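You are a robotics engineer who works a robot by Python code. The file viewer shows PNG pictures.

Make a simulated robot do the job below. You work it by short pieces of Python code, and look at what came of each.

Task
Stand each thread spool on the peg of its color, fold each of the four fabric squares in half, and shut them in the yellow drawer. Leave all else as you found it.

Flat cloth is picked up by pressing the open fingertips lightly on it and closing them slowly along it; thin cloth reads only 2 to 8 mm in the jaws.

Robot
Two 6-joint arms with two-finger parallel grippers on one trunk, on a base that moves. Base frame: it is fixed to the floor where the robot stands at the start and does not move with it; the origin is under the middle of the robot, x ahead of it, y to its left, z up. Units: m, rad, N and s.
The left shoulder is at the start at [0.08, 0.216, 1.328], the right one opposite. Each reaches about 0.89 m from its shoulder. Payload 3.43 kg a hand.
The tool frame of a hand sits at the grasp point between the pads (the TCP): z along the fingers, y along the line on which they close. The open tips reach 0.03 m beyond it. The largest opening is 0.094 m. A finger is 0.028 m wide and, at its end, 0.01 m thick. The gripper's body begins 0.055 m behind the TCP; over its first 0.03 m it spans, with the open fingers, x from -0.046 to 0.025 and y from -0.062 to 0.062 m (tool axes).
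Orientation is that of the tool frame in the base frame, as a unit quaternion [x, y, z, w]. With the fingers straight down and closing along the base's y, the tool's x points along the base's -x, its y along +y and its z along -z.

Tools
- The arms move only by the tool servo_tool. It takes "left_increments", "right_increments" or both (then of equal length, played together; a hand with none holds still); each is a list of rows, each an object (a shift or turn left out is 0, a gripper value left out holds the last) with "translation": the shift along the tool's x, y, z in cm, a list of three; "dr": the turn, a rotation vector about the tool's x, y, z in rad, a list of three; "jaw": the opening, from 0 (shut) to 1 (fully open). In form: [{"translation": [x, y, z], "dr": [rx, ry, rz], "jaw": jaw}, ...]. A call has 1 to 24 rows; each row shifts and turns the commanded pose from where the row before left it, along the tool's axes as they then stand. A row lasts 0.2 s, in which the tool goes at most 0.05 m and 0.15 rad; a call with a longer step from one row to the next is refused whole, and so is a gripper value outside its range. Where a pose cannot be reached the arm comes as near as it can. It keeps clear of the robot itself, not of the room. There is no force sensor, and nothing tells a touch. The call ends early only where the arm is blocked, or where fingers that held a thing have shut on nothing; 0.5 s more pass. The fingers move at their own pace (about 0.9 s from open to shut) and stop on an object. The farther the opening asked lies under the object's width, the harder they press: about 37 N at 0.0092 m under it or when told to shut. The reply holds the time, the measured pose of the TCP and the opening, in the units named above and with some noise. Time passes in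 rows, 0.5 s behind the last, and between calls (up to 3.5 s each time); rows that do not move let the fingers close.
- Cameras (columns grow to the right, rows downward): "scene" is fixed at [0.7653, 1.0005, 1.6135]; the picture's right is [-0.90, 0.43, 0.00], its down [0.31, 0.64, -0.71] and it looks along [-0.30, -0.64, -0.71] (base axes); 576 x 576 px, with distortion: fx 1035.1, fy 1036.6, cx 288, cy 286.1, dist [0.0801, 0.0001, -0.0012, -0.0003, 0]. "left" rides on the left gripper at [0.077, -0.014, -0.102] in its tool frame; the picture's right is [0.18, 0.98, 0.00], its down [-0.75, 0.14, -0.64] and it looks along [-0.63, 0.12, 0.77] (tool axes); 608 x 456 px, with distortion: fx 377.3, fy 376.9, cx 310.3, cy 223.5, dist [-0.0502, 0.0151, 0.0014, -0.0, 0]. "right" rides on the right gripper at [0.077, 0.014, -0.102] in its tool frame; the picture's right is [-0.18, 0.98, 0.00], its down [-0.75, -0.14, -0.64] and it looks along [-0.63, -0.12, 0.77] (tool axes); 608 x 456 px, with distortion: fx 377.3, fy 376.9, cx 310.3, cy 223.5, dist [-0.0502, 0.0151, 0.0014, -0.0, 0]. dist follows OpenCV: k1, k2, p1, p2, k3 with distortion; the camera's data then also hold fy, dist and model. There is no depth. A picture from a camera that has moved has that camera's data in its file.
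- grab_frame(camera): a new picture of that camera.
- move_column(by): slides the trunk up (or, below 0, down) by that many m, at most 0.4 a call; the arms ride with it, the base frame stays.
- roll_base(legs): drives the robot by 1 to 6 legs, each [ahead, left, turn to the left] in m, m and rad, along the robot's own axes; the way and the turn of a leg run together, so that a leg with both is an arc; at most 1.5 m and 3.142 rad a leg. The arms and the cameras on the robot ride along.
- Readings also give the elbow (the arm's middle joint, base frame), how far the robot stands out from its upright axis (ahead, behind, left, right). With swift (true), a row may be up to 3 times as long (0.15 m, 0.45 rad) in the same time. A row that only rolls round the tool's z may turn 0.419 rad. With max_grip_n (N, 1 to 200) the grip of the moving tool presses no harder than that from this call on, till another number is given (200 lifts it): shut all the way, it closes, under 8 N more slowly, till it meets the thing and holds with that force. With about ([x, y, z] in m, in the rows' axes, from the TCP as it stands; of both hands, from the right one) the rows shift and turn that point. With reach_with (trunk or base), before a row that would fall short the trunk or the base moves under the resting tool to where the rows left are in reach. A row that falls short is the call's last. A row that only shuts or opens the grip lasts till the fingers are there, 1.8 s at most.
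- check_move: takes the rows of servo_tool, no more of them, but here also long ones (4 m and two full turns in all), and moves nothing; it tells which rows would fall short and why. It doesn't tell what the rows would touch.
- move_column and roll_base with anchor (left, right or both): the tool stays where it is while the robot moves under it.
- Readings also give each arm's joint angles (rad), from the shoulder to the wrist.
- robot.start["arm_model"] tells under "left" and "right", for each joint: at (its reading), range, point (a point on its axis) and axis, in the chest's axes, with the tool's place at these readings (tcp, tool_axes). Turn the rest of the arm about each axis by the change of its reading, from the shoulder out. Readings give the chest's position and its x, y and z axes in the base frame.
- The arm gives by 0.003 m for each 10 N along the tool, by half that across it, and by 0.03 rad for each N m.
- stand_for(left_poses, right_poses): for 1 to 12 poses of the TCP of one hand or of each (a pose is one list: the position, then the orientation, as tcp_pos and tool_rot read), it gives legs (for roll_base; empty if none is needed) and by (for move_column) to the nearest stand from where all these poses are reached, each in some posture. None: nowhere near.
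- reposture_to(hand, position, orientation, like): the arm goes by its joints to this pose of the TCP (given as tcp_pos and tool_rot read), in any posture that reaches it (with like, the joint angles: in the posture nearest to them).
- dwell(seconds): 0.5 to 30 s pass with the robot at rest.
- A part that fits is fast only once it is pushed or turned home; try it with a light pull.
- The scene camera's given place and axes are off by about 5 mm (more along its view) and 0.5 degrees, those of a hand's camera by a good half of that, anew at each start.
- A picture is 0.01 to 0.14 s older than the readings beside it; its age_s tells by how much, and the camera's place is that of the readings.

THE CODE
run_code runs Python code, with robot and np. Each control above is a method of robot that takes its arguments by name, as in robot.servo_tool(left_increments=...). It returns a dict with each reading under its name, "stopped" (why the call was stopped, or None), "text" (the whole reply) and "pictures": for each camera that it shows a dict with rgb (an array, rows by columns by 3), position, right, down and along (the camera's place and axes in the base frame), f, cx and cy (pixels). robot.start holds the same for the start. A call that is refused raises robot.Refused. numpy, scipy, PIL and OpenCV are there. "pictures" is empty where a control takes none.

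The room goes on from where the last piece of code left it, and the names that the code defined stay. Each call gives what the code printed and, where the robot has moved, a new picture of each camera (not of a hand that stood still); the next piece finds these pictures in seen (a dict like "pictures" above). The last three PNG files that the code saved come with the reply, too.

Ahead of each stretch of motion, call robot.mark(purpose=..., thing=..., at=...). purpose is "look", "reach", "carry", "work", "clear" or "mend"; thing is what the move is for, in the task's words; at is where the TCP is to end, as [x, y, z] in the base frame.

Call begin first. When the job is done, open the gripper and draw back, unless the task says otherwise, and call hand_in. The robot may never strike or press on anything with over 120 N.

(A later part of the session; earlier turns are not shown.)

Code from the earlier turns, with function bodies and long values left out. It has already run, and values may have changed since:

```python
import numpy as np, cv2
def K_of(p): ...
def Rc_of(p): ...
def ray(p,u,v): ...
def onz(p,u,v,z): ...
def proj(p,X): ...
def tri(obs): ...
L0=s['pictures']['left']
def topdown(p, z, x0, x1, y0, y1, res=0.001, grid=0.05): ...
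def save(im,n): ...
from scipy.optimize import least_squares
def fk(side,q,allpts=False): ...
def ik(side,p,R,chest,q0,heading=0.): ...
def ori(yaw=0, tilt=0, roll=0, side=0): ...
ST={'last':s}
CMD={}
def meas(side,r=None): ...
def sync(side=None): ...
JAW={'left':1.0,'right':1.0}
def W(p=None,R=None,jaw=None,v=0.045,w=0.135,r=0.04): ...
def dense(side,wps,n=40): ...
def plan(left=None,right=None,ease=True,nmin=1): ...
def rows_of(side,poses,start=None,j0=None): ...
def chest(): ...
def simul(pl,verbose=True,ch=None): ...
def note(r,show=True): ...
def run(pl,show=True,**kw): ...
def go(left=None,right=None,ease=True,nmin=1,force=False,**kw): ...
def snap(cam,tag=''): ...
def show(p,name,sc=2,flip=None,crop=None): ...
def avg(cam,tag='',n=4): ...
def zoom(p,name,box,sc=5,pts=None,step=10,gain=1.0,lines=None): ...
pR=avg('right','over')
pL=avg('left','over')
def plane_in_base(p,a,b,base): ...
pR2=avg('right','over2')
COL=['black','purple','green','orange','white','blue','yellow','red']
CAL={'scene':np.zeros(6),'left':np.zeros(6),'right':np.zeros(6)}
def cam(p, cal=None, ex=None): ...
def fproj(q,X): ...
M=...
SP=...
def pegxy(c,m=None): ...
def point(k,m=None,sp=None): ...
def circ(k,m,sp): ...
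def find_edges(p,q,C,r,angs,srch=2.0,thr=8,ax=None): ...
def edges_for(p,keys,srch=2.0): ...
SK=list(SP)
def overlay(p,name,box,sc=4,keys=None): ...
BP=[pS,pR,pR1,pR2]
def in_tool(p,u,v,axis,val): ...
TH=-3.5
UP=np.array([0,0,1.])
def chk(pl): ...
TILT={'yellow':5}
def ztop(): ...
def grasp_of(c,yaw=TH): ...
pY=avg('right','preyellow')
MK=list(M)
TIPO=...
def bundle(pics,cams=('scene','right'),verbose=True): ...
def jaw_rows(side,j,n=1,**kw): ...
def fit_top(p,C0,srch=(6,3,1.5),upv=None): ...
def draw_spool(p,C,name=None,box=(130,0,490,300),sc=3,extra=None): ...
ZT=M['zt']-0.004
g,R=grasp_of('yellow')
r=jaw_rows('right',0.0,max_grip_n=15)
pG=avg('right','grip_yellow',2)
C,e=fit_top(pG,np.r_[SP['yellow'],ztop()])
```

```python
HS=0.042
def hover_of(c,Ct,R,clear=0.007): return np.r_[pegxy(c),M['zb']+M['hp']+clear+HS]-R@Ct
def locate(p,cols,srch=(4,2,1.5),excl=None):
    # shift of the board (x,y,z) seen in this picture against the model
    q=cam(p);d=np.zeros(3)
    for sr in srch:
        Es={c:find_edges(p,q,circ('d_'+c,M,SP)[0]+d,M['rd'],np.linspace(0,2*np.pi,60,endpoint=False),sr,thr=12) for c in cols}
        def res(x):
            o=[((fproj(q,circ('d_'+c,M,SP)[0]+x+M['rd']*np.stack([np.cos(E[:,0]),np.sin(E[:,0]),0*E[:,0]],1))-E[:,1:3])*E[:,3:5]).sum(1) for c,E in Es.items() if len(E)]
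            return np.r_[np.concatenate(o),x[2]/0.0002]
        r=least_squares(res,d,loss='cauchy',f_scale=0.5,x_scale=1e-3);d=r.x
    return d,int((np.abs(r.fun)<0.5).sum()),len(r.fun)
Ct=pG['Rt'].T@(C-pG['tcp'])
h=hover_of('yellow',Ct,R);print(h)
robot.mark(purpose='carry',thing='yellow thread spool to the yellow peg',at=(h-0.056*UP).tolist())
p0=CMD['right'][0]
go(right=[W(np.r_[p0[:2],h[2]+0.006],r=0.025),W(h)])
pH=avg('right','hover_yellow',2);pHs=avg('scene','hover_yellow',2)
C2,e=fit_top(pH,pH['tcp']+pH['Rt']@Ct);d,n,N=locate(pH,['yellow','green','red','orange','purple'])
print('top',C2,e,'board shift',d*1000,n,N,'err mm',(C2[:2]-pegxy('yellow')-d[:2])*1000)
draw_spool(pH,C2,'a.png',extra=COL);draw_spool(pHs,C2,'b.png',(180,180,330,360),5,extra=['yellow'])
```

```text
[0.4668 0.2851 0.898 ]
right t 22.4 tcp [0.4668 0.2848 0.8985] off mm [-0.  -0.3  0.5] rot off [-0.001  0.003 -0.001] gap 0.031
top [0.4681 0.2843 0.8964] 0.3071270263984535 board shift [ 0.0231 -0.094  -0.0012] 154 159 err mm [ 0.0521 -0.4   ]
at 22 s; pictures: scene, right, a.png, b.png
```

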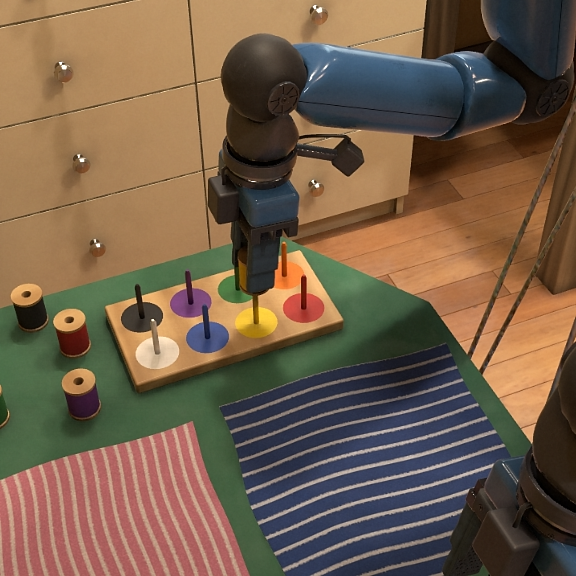

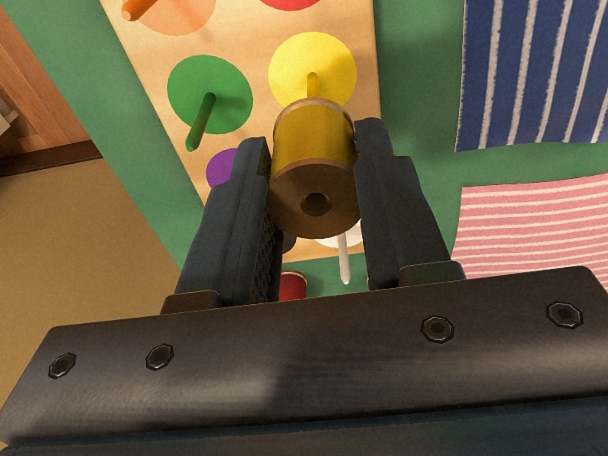

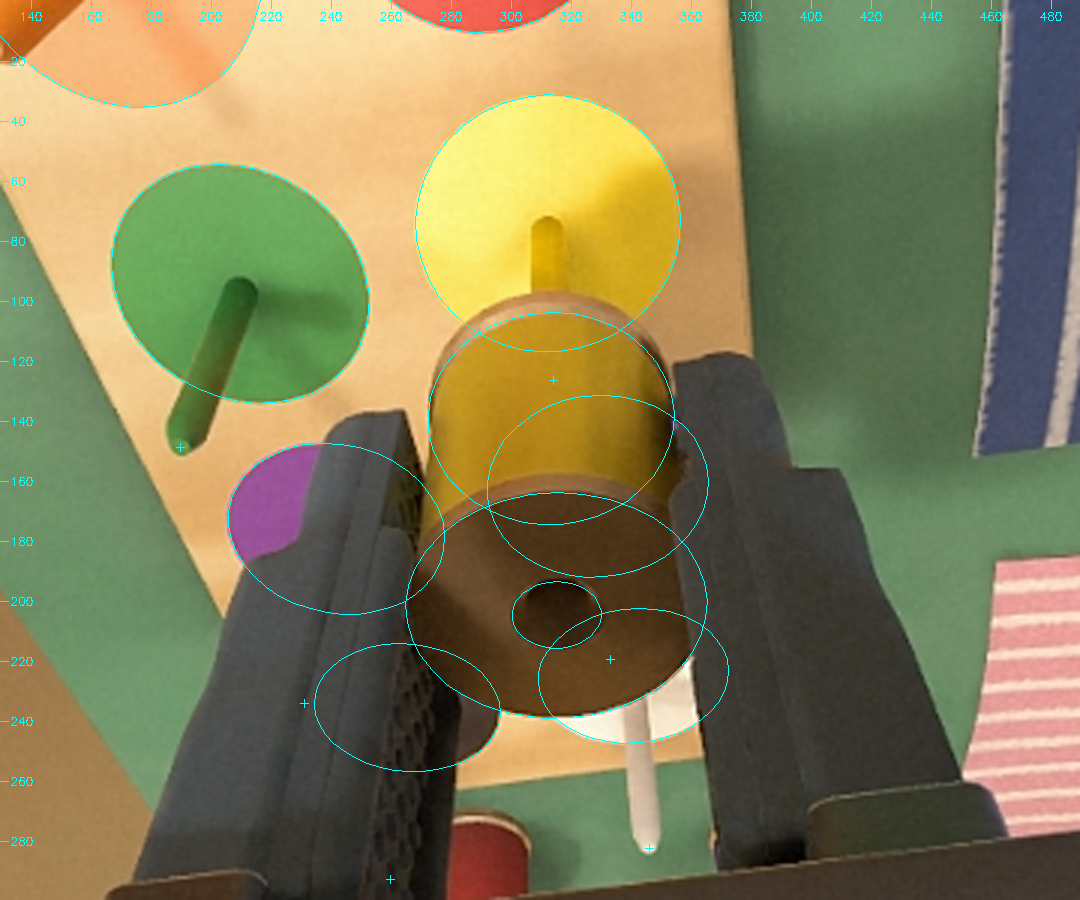

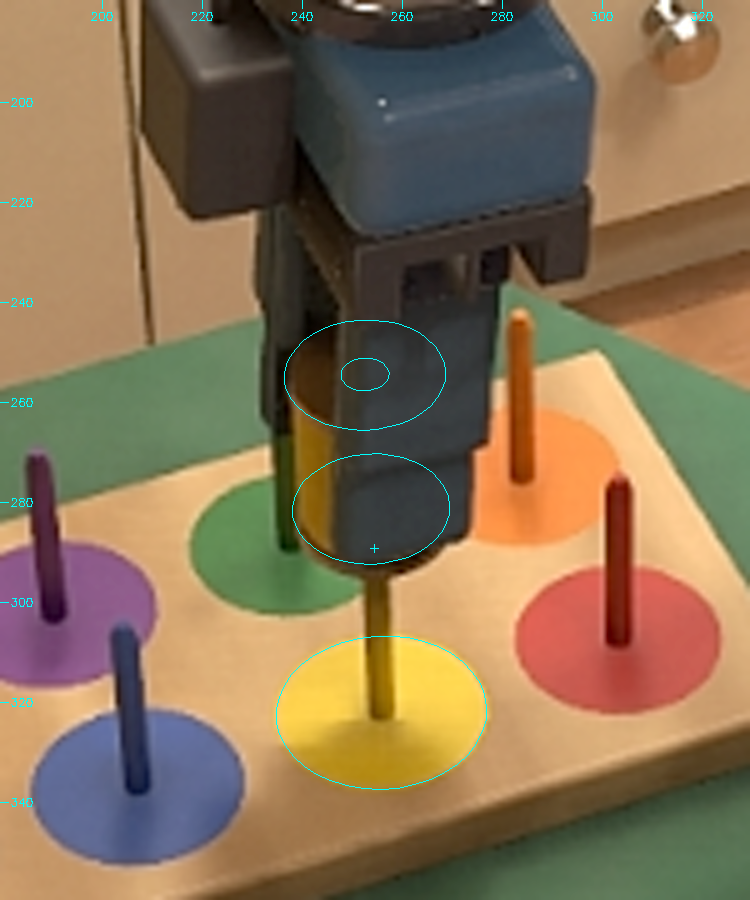

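```python
tgt=CMD['right'][0]+np.r_[pegxy('yellow')+d[:2]-C2[:2],M['zb']+HS+0.0005-C2[2]]
go(right=[W(tgt,v=0.02)])
pI=avg('right','in_yellow',2)
C3,e=fit_top(pI,pI['tcp']+pI['Rt']@Ct);print(C3,e,(C3[:2]-pegxy('yellow'))*1000)
draw_spool(pI,C3,'a.png',extra=['green','yellow'])
```

```text
right t 23.6 tcp [0.467  0.2851 0.8414] off mm [ 0.2 -0.4  0.3] rot off [-0.001  0.001 -0.001] gap 0.031
[0.4684 0.2846 0.8393] 0.31658307165929667 [ 0.3235 -0.2241]
at 24 s; pictures: scene, right, a.png
```

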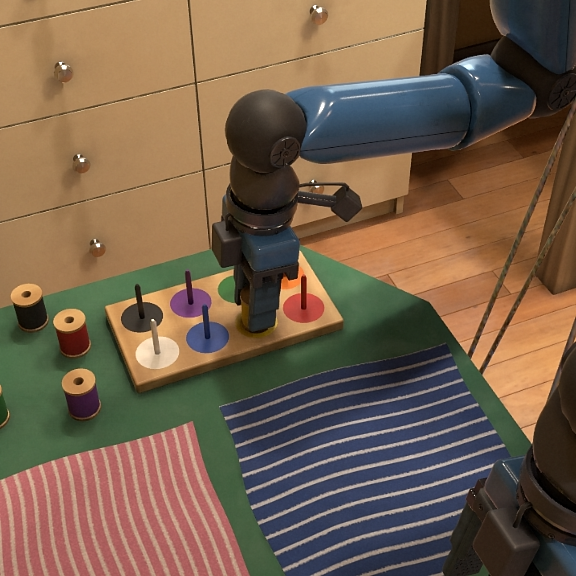

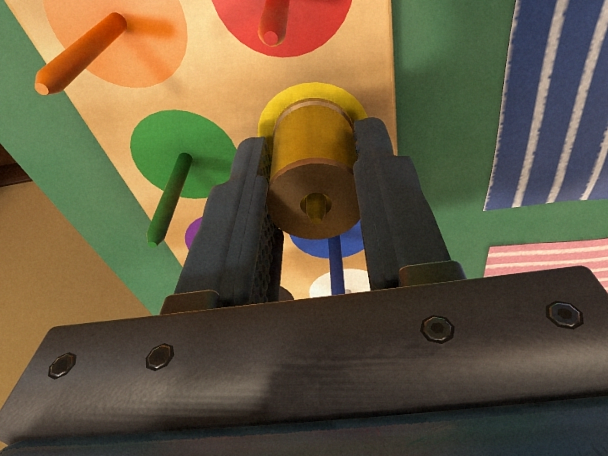

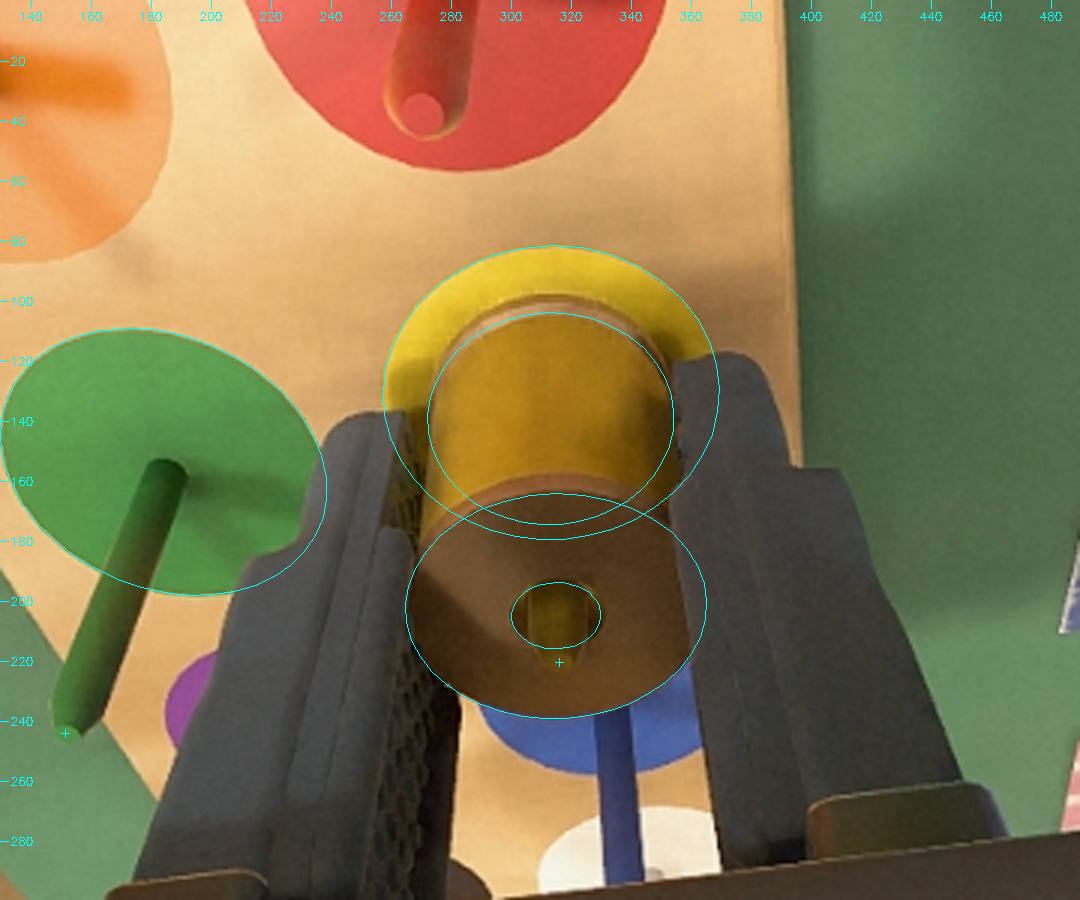

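```python
TILT.update(black=12,red=12,purple=12,green=16,white=22,blue=22,orange=22)
HELD={}
def release_and_grasp(prev,c,jaw=0.55,yaw=TH,rel=0.45):
    p0,R0=CMD['right'];g,R=grasp_of(c,yaw)
    wps=[W(np.r_[p0[:2],0.898],R0,rel,r=0.018,v=0.035),W(np.r_[g[:2],0.898],R,jaw,r=0.03),W(g+0.035*UP,R,jaw,r=0),W(g,R,jaw,v=0.025)]
    robot.mark(purpose='clear',thing=prev+' thread spool',at=np.r_[p0[:2],0.898].tolist())
    jaw_rows('right',rel)
    pl=plan(right=wps);assert simul(pl,False)
    robot.mark(purpose='reach',thing=c+' thread spool',at=g.tolist())
    r=run(pl);assert not r['stopped']
    p=avg('right','pre_'+c,2);C,e=fit_top(p,np.r_[SP[c],ztop()]);off=C[:2]-SP[c];print('before grip: spool off mm',off*1000,'fit',e)
    assert np.linalg.norm(off)<0.004 and e<0.6
    r=jaw_rows('right',0.0,max_grip_n=15);print('gap',r['right_finger_gap']);assert 0.028<r['right_finger_gap']<0.035
    p=avg('right','grip_'+c,2);C,e=fit_top(p,np.r_[C[:2],ztop()]);Ct=p['Rt'].T@(C-p['tcp']);print('in hand',Ct*1000,e);HELD.update(c=c,Ct=Ct,p=p)
    return draw_spool(p,C,None,sc=2)
def carry_over(c,R=None,cols=None,via=None):
    Ct=HELD['Ct'];p0,R0=CMD['right'];R=R0 if R is None else R;h=hover_of(c,Ct,R)
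    robot.mark(purpose='carry',thing=f'{c} thread spool to the {c} peg',at=(h-0.056*UP).tolist())
    pl=plan(right=[W(np.r_[p0[:2],h[2]+0.008],R0,r=0.022)]+(via or [])+[W(h,R)]);assert simul(pl,False)
    r=run(pl);assert not r['stopped']
    p=avg('right','hover_'+c,2);C2,e=fit_top(p,p['tcp']+p['Rt']@Ct);d,n,N=locate(p,cols or FREE)
    err=C2[:2]-pegxy(c)-d[:2];print('hover fit',e,'board shift',(d*1000).round(1),n,N,'err mm',(err*1000).round(1),'slip',((p['Rt'].T@(C2-p['tcp'])-Ct)*1000).round(1))
    HELD.update(C2=C2,d=d,ok=(e<0.6 and n>25 and np.linalg.norm(d)<0.002 and np.linalg.norm(err)<0.002))
    return draw_spool(p,C2,None,sc=2,extra=FREE)
def lower_on(c):
    C2,d,Ct=HELD['C2'],HELD['d'],HELD['Ct'];p0=CMD['right'][0]
    dx=np.r_[pegxy(c)+d[:2]-C2[:2],0];tgt=p0+dx+UP*(M['zb']+HS+0.0005-C2[2])
    r=go(right=[W(p0+dx-0.005*UP,v=0.02,r=0),W(tgt,v=0.02)]);FREE.remove(c)
    p=avg('right','in_'+c,2);C3,e=fit_top(p,p['tcp']+p['Rt']@Ct);print('seated',C3,e,((C3[:2]-pegxy(c))*1000).round(1))
    return draw_spool(p,C3,None,sc=2,extra=[c])
FREE=[c for c in COL if c!='yellow']
ims=[release_and_grasp('yellow','black'),carry_over('black')]
if HELD['ok']: ims.append(lower_on('black'))
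save(np.hstack(ims),'a.png')
```

```text
right t 26.5 tcp [0.6787 0.1591 0.8256] off mm [-0.7 -1.2 -0.2] rot off [ 0.002 -0.001  0.001] gap 0.0522
before grip: spool off mm [0.9513 0.0412] fit 0.28936116276545554
gap 0.0316
in hand [-3.36    0.0575  3.2318] 0.3593561345894708
right t 30.2 tcp [0.5721 0.2214 0.8989] off mm [-0.2 -1.   0.6] rot off [ 0.003  0.001 -0.001] gap 0.0316
hover fit 0.31888959494092356 board shift [0.3 0.  0. ] 94 100 err mm [-0.6 -1.2] slip [ 0.1 -0.2 -0.1]
right t 31.3 tcp [0.573  0.2231 0.8423] off mm [ 0.1 -0.5  0.9] rot off [0.    0.001 0.001] gap 0.0316
seated [0.577  0.2228 0.8399] 0.3821739091362286 [0.8 0.6]
at 31 s; pictures: scene, right
```

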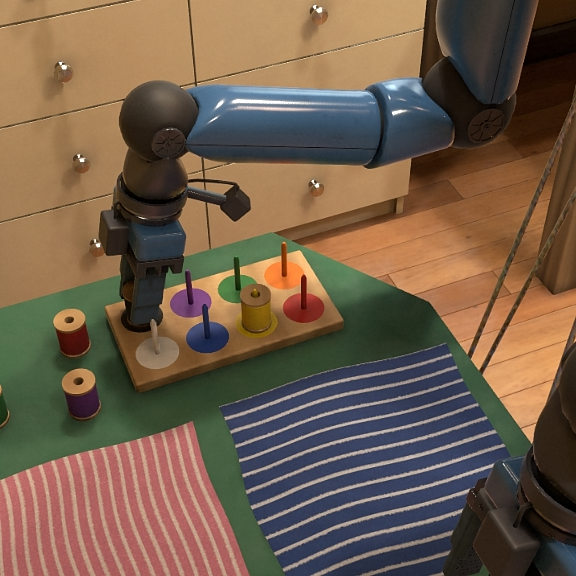

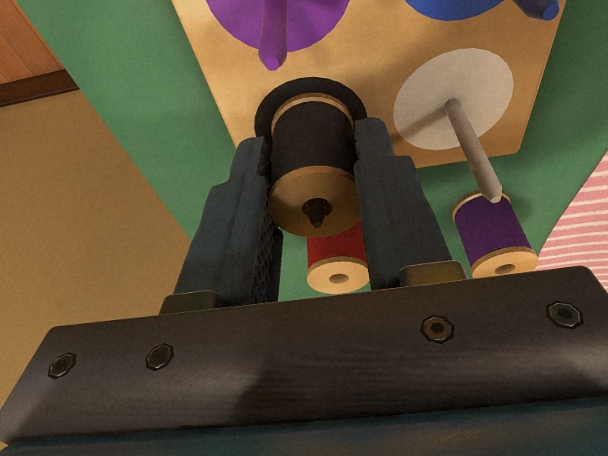

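```python
def lower_on(c):
    C2,d,Ct=HELD['C2'],HELD['d'],HELD['Ct'];p0=CMD['right'][0];lag=meas('right')[0]-p0
    dx=np.r_[pegxy(c)+d[:2]-C2[:2]+0.5*lag[:2],0];tgt=p0+dx+UP*(M['zb']+HS+0.0002-C2[2])
    r=go(right=[W(p0+dx-0.005*UP,v=0.02,r=0),W(tgt,v=0.02)]);FREE.remove(c)
    p=avg('right','in_'+c,2);C3,e=fit_top(p,p['tcp']+p['Rt']@Ct);print('seated',C3,e,((C3[:2]-pegxy(c))*1000).round(1))
    return draw_spool(p,C3,None,sc=2,extra=[c])
def cycle(prev,c,**kw):
    ims=[release_and_grasp(prev,c,**kw),carry_over(c)]
    if HELD['ok']: ims.append(lower_on(c))
    else: print('NOT lowered')
    save(np.hstack([i[:,120:620] for i in ims]),'a.png')
cycle('black','purple')
```

```text
right t 34.1 tcp [0.6671 0.3012 0.826 ] off mm [ 0.3 -1.2  0.2] rot off [ 0.003  0.003 -0.001] gap 0.0519
before grip: spool off mm [0.6879 0.0481] fit 0.3346641319572403
gap 0.0319
in hand [-3.1899 -0.2054  2.8064] 0.3635920199625094
right t 37.5 tcp [0.5167 0.2254 0.8982] off mm [-0.1 -0.6  0.2] rot off [ 0.003  0.003 -0.001] gap 0.0316
hover fit 0.3416209555534865 board shift [ 0.2 -0.2 -0. ] 132 143 err mm [-0.4 -0.5] slip [ 0.1 -0.1 -0. ]
right t 38.6 tcp [0.5169 0.2259 0.8418] off mm [-0.2 -0.3  0.7] rot off [ 0.003  0.003 -0.001] gap 0.0316
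seated [0.5207 0.2257 0.8398] 0.32855838702297235 [0.2 0.1]
at 39 s; pictures: scene, right, a.png
```

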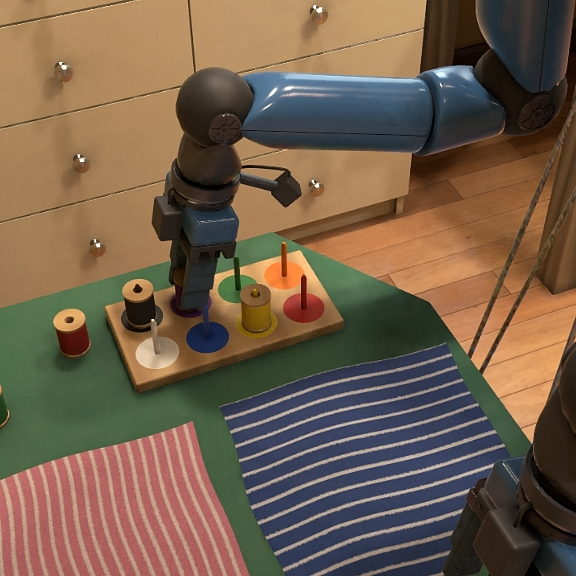

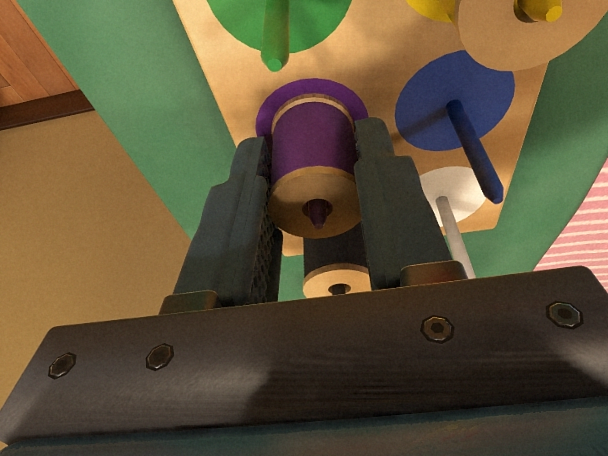

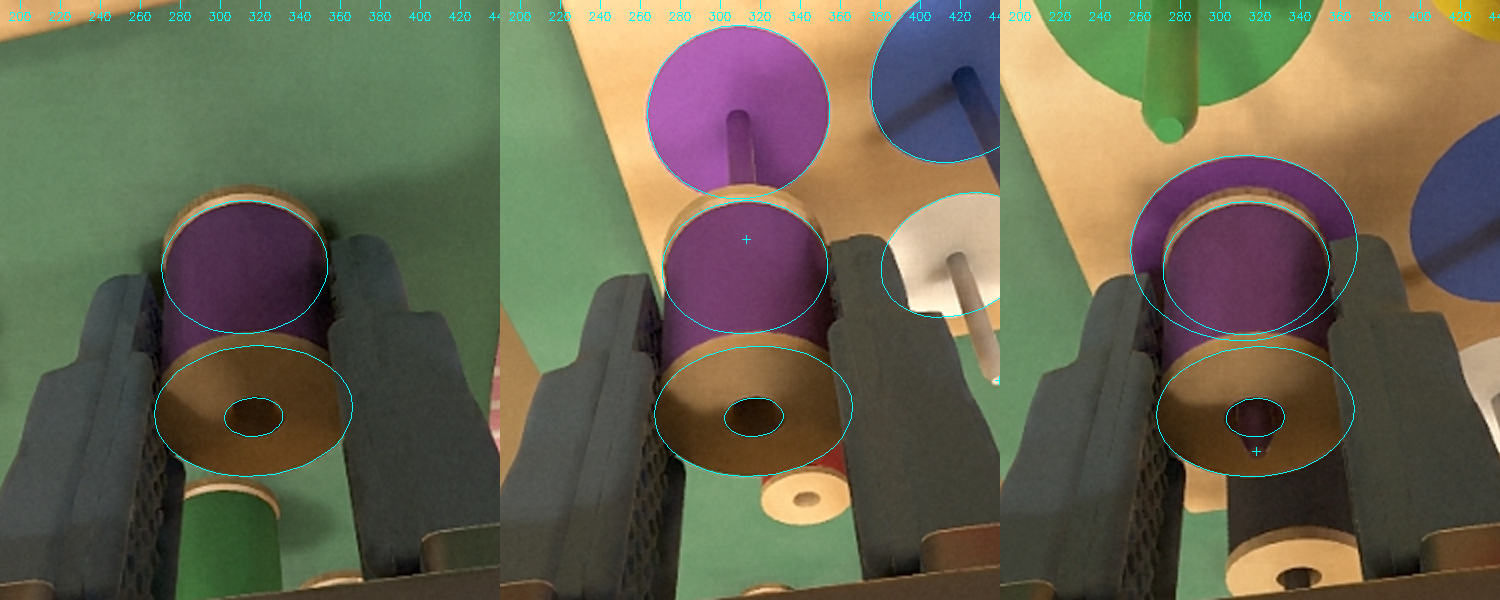

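```python
cycle('purple','green',jaw=0.52)
```

```text
right t 41.9 tcp [0.7522 0.2727 0.826 ] off mm [-0.1 -1.   0.2] rot off [ 0.001  0.002 -0.003] gap 0.0487
before grip: spool off mm [1.2799 0.2489] fit 0.2538542782104279
gap 0.031
in hand [-4.246  -0.1932  3.7595] 0.23705002553707175
right t 45.7 tcp [0.4593 0.229  0.8995] off mm [-0.3 -0.4  1.2] rot off [-0.001  0.    -0.004] gap 0.031
hover fit 0.21304891154219815 board shift [ 0.3 -0.3  0.1] 104 112 err mm [-0.1 -0.2] slip [-0.4 -0.   0.1]
right t 46.9 tcp [0.4596 0.2289 0.8423] off mm [ 0.  -0.5  1.8] rot off [-0.001 -0.002 -0.004] gap 0.031
seated [0.4648 0.2283 0.8399] 0.2676606859585336 [ 0.2 -0.6]
at 47 s; pictures: scene, right, a.png
```

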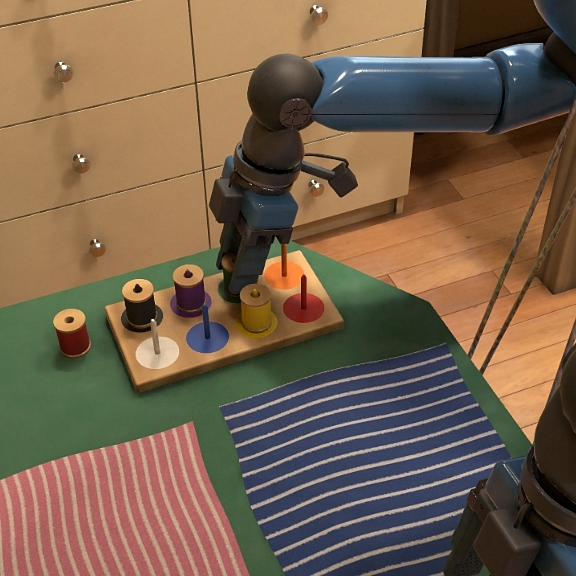

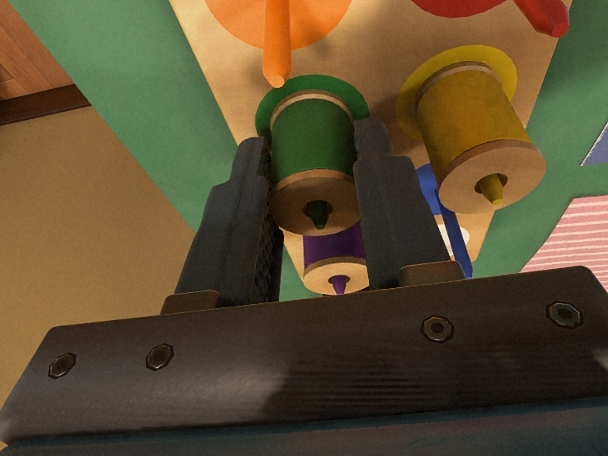

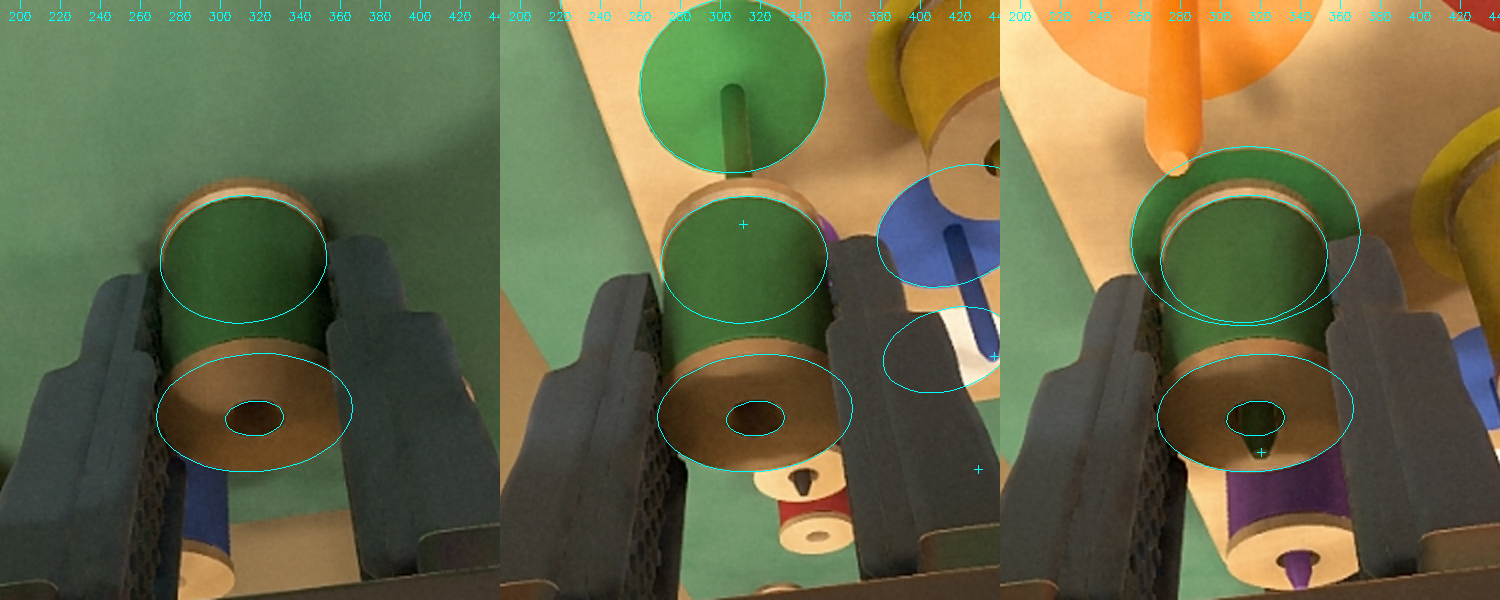

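```python
print('wall',onz(cam(pR),259,267,ZT),onz(cam(pR),404,245.5,ZT))
for c in('white','blue','orange'): SP[c]=SP[c]+np.array([0.0012,0])
cycle('green','white',jaw=0.5,rel=0.41)
```

```text
wall [0.8563 0.1165 0.7817] [0.8702 0.3409 0.7817]
right t 50.6 tcp [0.8152 0.2986 0.8267] off mm [ 0.1 -2.   0.9] rot off [-0.001  0.001 -0.004] gap 0.0449
before grip: spool off mm [1.74   0.3083] fit 0.16321133610774918
gap 0.031
in hand [-5.0182 -0.3335  4.9237] 0.16634390756252637
right t 54.5 tcp [0.5729 0.2779 0.8995] off mm [-0.2 -0.9  0.9] rot off [-0.002 -0.003 -0.004] gap 0.031
hover fit 0.2032389700481794 board shift [0.1 0.1 0.9] 37 38 err mm [ 0.2 -0.9] slip [-0.5  0.1  0.2]
right t 55.6 tcp [0.5738 0.2784 0.8427] off mm [ 1.  -0.9  1.8] rot off [ 0.    -0.003 -0.004] gap 0.031
seated [0.5814 0.2775 0.8401] 0.24065426473931978 [ 1.8 -0.6]
at 56 s; pictures: scene, right, a.png
```

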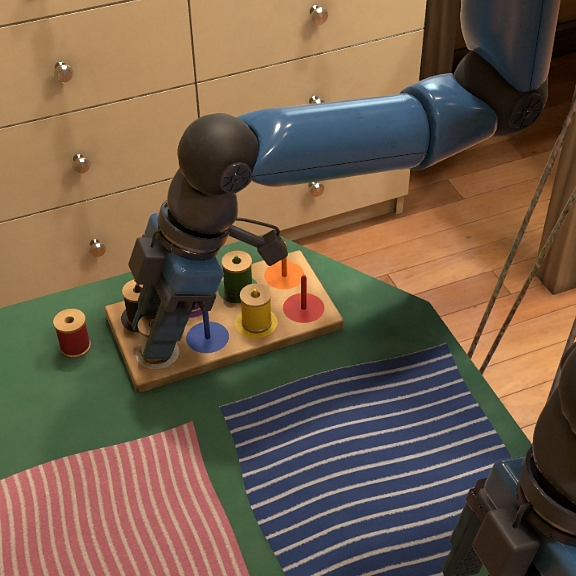

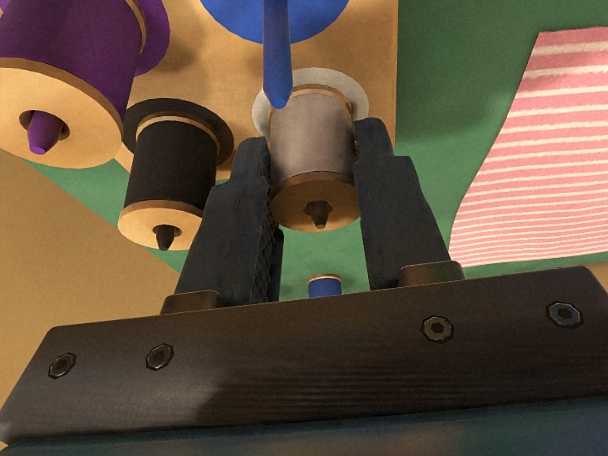

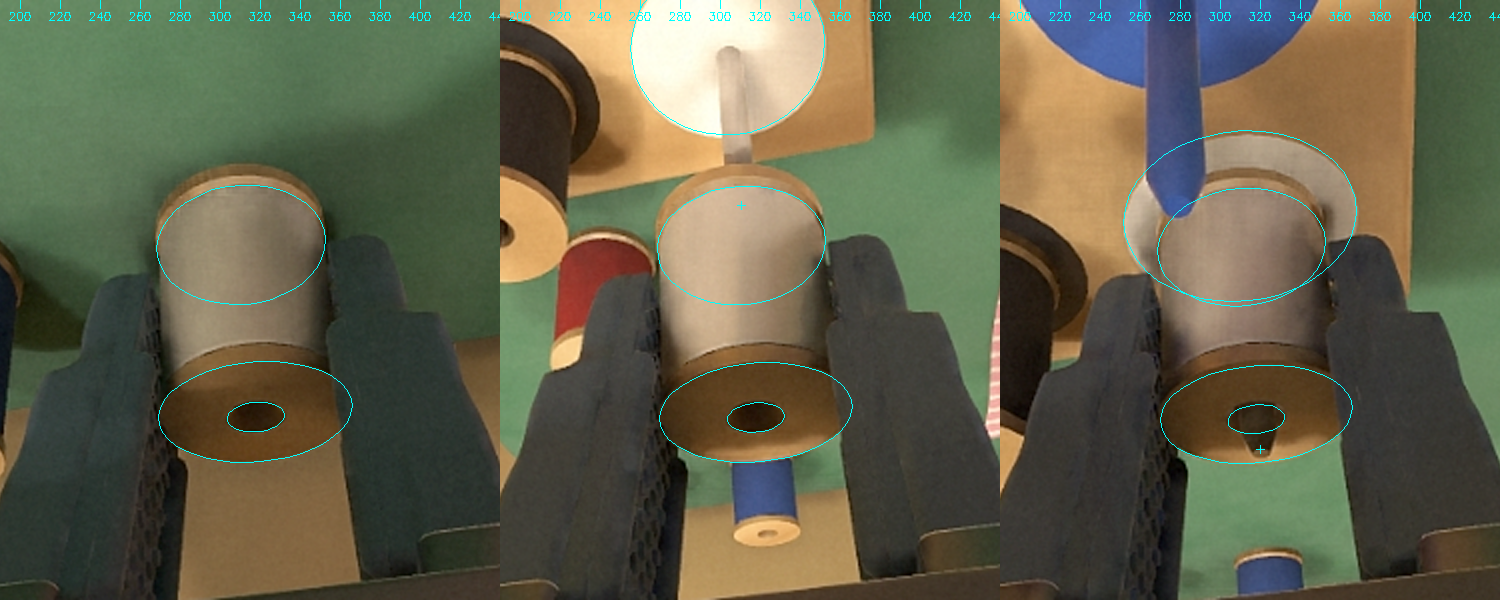

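```python
for c in('blue','orange'): SP[c]=SP[c]+np.array([0.0008,0.001])
cycle('white','blue',jaw=0.51,rel=0.41)
```

```text
right t 59.0 tcp [0.8095 0.2358 0.8268] off mm [-0.  -1.8  1. ] rot off [ 0.     0.001 -0.002] gap 0.0481
before grip: spool off mm [ 0.7656 -0.8937] fit 0.15051520694746073
gap 0.0325
in hand [-3.9664 -0.2907  4.9056] 0.19547526305212498
right t 63.1 tcp [0.5179 0.2806 0.8999] off mm [-0.4 -1.5  1. ] rot off [ 0.    -0.001 -0.004] gap 0.0325
hover fit 0.23855695554242468 board shift [ 0.4 -0.   0. ] 37 39 err mm [-0.7 -1.4] slip [-0.1  0.1 -0. ]
right t 64.2 tcp [0.5192 0.2821 0.8431] off mm [ 0.4 -0.6  1.8] rot off [ 0.    -0.003 -0.004] gap 0.0322
seated [0.5203 0.2824 0.8427] 0.20360362268102747 [-3.6  1. ]
at 64 s; pictures: scene, right, a.png
```

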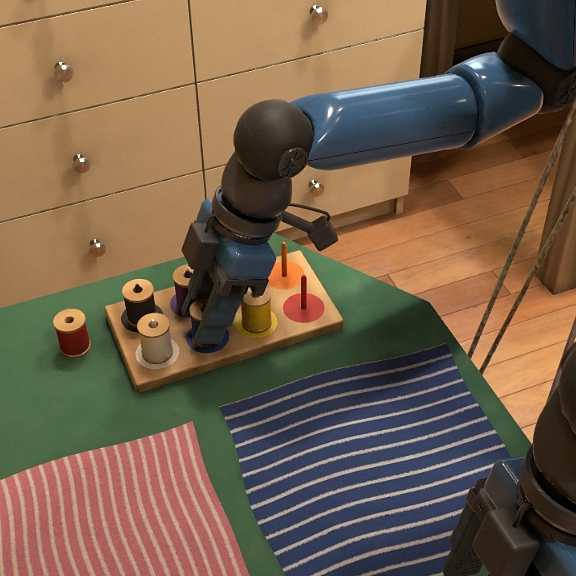

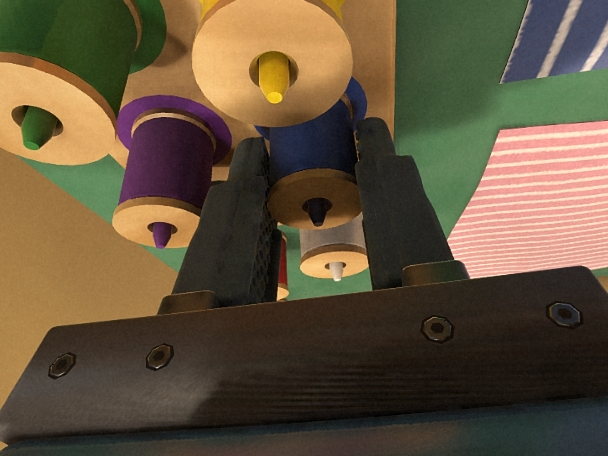

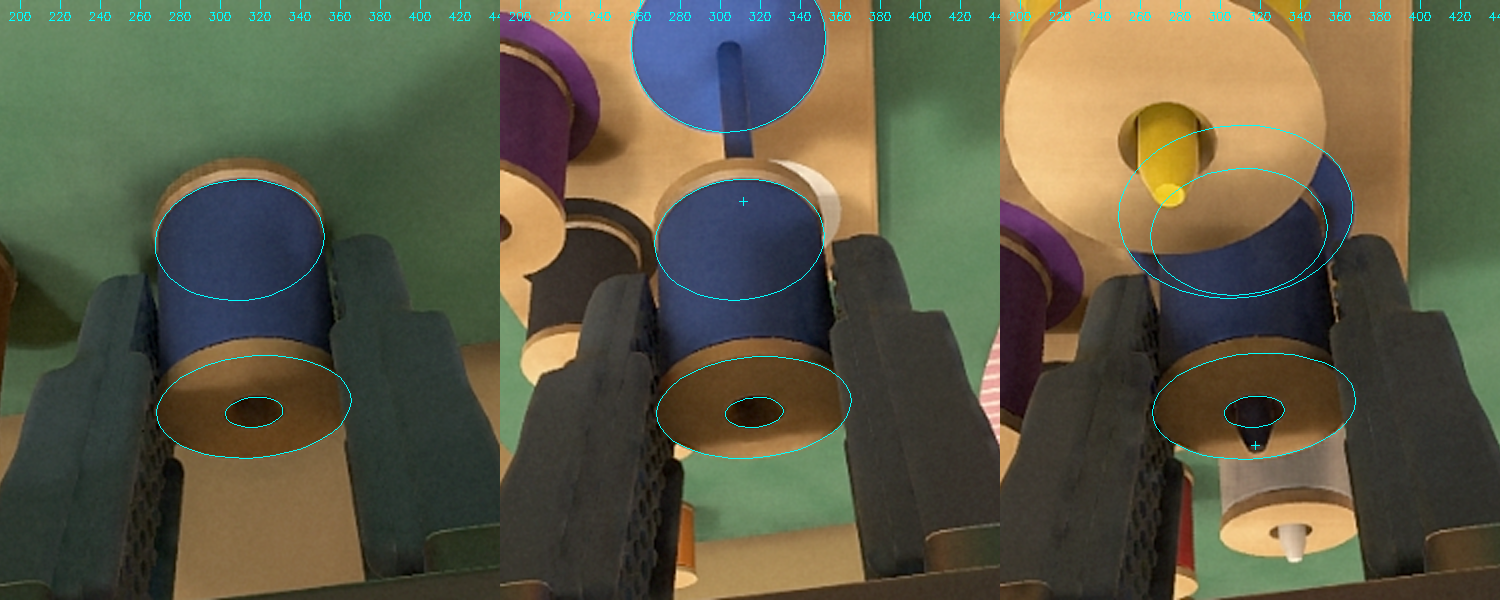

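```python
def chk_poses(side,poses):
    return robot.check_move(**{side+'_increments':rows_of(side,[(np.array(p),R,JAW[side]) for p,R in poses])})['text']
for c,tl,yaw in(('red',12,TH),('orange',22,TH),('orange',22,-20),('orange',22,-30),('orange',18,-15)):
    R=ori(yaw,tl);h=hover_of(c,np.array([-0.004,0,0.004]),R)
    print(c,tl,yaw,chk_poses('right',[(CMD['right'][0]+0.06*UP,CMD['right'][1]),(h,R),(h-0.03*UP,R),(h-0.058*UP,R)]))
for tl,yaw in((22,-10),(18,-10),(18,-15),(16,-10)):
    TILT['orange']=tl;g,R=grasp_of('orange',yaw);print(tl,yaw,ik('right',g,R,chest()[0],ST['last']['right_joint angles'],-0.0625))
```

```text
red 12 -3.5 every row is in reach
orange 22 -3.5 right hand would fall short: row 3, 4 (row 3: the arm would meet the robot's body; short by 0.024 m and 0.0 rad; the last pose is in reach with the trunk moved by 0.05 m; with reach_with the robot looks for a place from which the rows are in reach)
orange 22 -20 every row is in reach
orange 22 -30 every row is in reach
orange 18 -15 every row is in reach
22 -10 (array([ 0.1035,  0.4991,  0.    ,  1.0403, -0.0035, -1.1557,  0.0092]), 4.7123757952301736e-08)
18 -10 (array([ 0.1037,  0.5513,  0.    ,  0.9683, -0.0028, -1.2057,  0.0088]), 7.001776728934654e-13)
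18 -15 (array([ 0.0928,  0.5526,  0.    ,  0.966 , -0.0352, -1.2066,  0.1137]), 7.829169081790336e-13)
16 -10 (array([ 0.1039,  0.5794,  0.    ,  0.9267, -0.0025, -1.2271,  0.0086]), 3.521595108388486e-12)
at 64 s; pictures: scene
```

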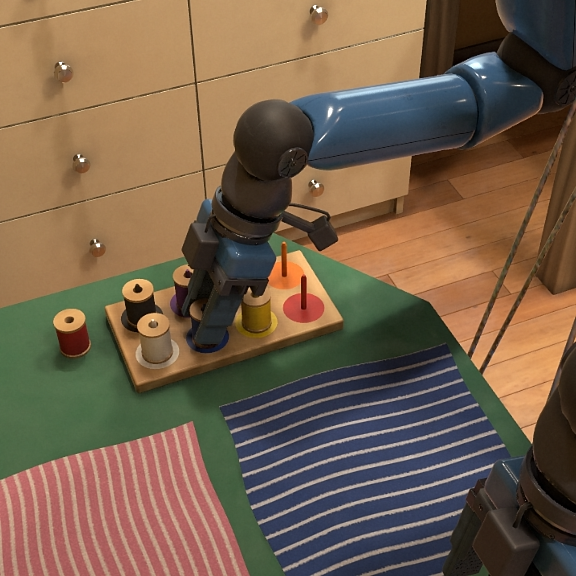

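```python
TILT['orange']=16
SP['red']=SP['red']+np.array([0.0007,0.0003])
cycle('blue','red',jaw=0.55,rel=0.42)
R=ori(-13,16);h=hover_of('orange',np.array([-0.004,0,0.004]),R)
print(chk_poses('right',[(CMD['right'][0]+0.06*UP,CMD['right'][1]),(h,R),(h-0.03*UP,R),(h-0.06*UP,R)]))
```

```text
right t 67.2 tcp [0.6503 0.2161 0.8264] off mm [-0.2 -1.6  0.6] rot off [ 0.004 -0.001  0.001] gap 0.0502
before grip: spool off mm [ 0.1739 -0.3284] fit 0.28837762084226337
gap 0.0322
in hand [-2.4133 -0.1637  3.3285] 0.2689832063110533
right t 71.3 tcp [0.4093 0.287  0.9001] off mm [ 0.1 -1.5  1.5] rot off [ 0.004 -0.001  0.001] gap 0.0322
hover fit 0.28867690993802086 board shift [ 0.1 -0.1  0. ] 111 117 err mm [ 0.1 -1.2] slip [-0.   0.2 -0. ]
right t 72.5 tcp [0.4095 0.2879 0.8426] off mm [ 0.3 -1.   2.1] rot off [ 0.002 -0.003  0.001] gap 0.0322
seated [0.4129 0.2877 0.8399] 0.32185053439284417 [ 0.6 -0.5]
every row is in reach
at 72 s; pictures: scene, right, a.png
```

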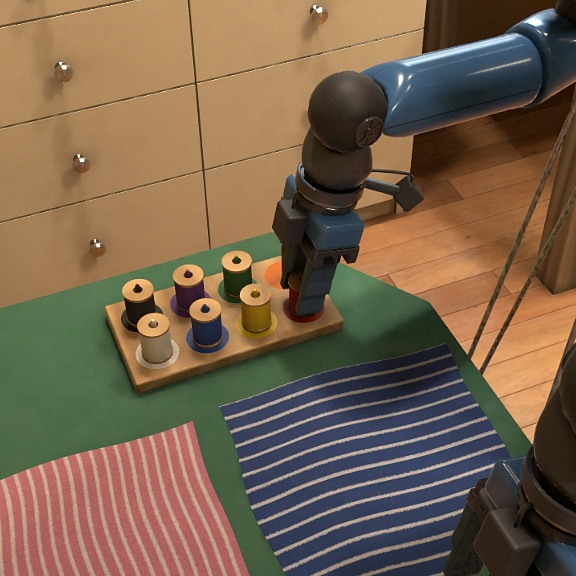

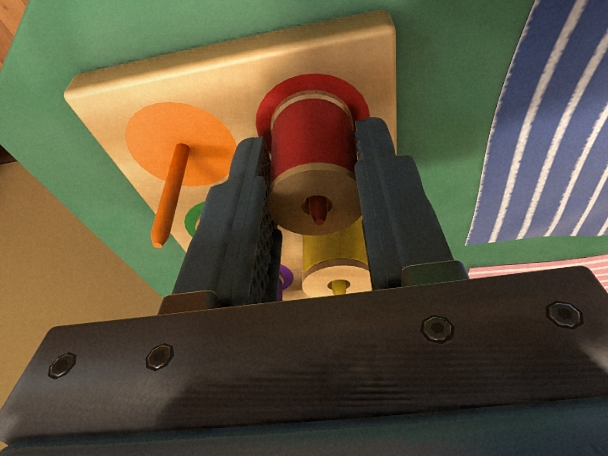

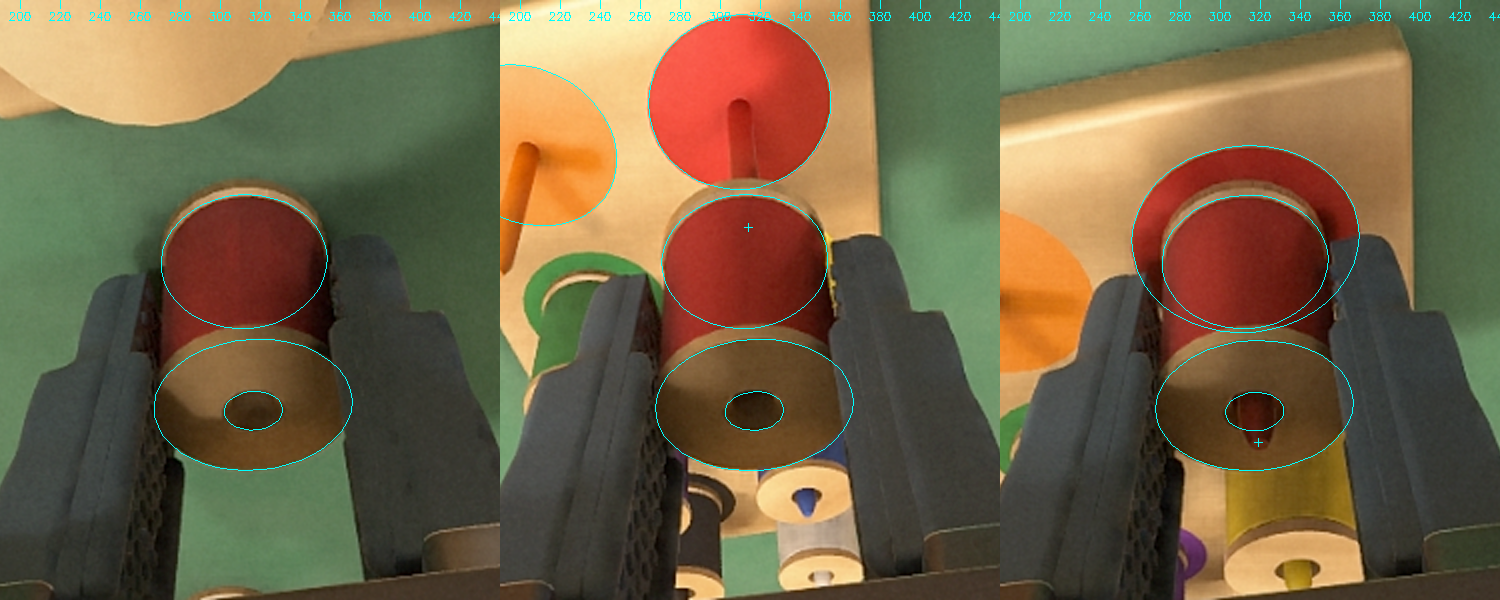

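```python
cycle('red','orange',jaw=0.55,rel=0.45,yaw=-13)
```

```text
right t 76.2 tcp [0.802  0.1724 0.8271] off mm [-0.5 -2.1  1.3] rot off [-0.     0.001 -0.002] gap 0.0505
before grip: spool off mm [ 0.2536 -1.2626] fit 0.31188306200517957
gap 0.0325
in hand [-3.1644 -0.3297  4.089 ] 0.29307426666942477
right t 80.7 tcp [0.4045 0.2328 0.8994] off mm [-0.4 -0.7  0.5] rot off [-0.     0.001 -0.002] gap 0.0325
hover fit 0.3087237895166959 board shift [ 0.1 -0.5  0.1] 46 51 err mm [-0.4 -0.2] slip [-0.2  0.1  0. ]
right t 81.8 tcp [0.4052 0.2327 0.8429] off mm [ 0.1 -0.7  1.1] rot off [-0.    -0.001 -0.004] gap 0.0325
seated [0.4096 0.2313 0.8399] 0.21531752225502027 [ 0.7 -1. ]
at 82 s; pictures: scene, right, a.png
```

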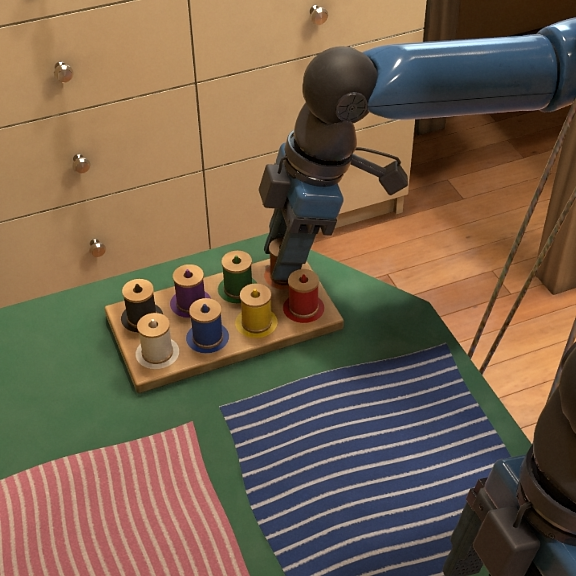

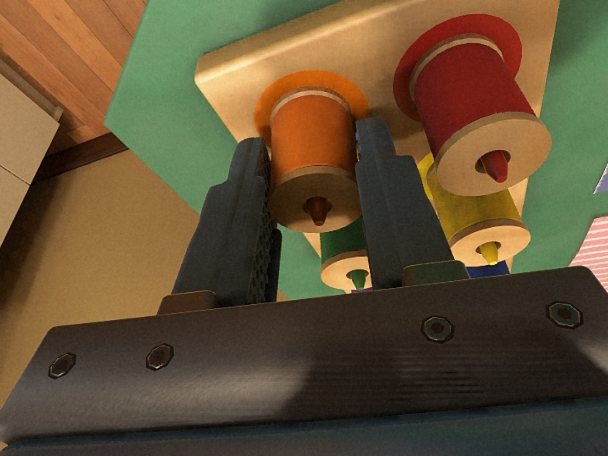

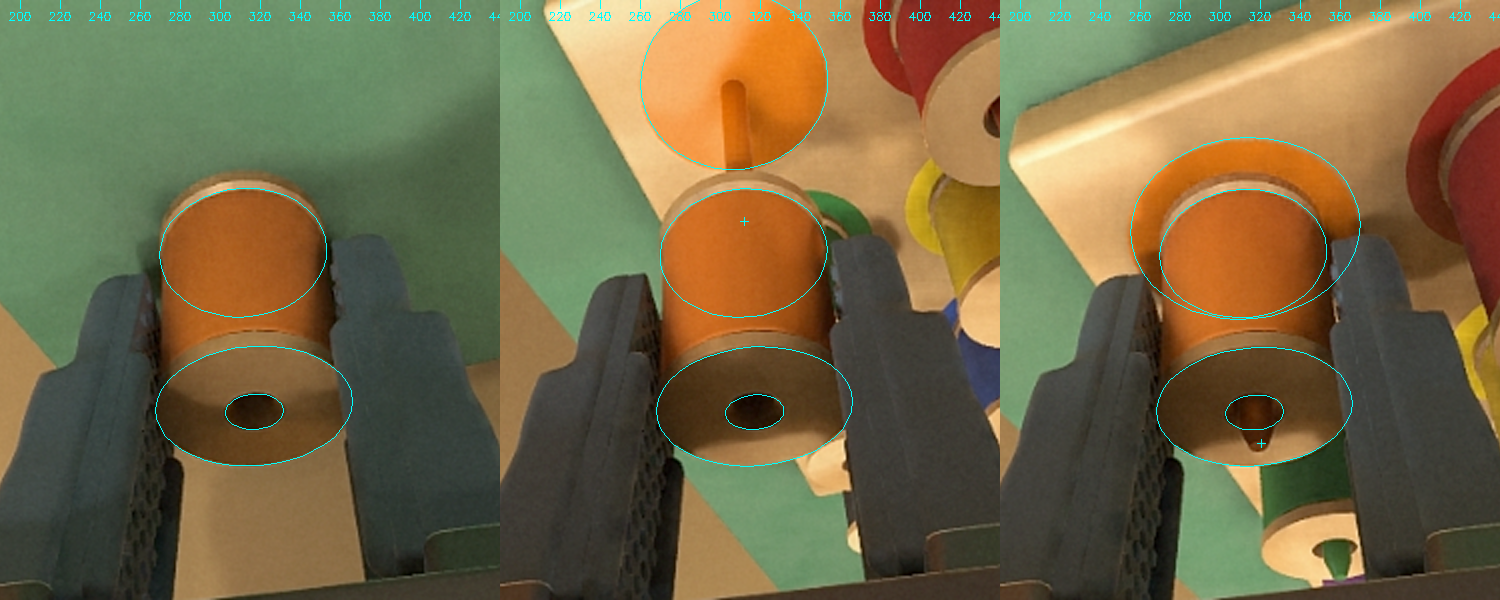

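```python
pSn=avg('scene','spoolsdone')
ZC=ZT+0.002
save(topdown(cam(pSn),ZC,0.25,0.9,0.3,0.95,res=0.0007),'a.png')
a=zoom(L0,None,(130,100,230,260),4,step=20,gain=1.8);b=zoom(L0,None,(390,150,490,310),4,step=20,gain=1.8)
save(np.hstack([a,b]),'b.png')
zoom(pL,'c.png',(140,40,460,280),4,step=20,gain=1.5)
```

```text
at 82 s; pictures: a.png, b.png, c.png
```

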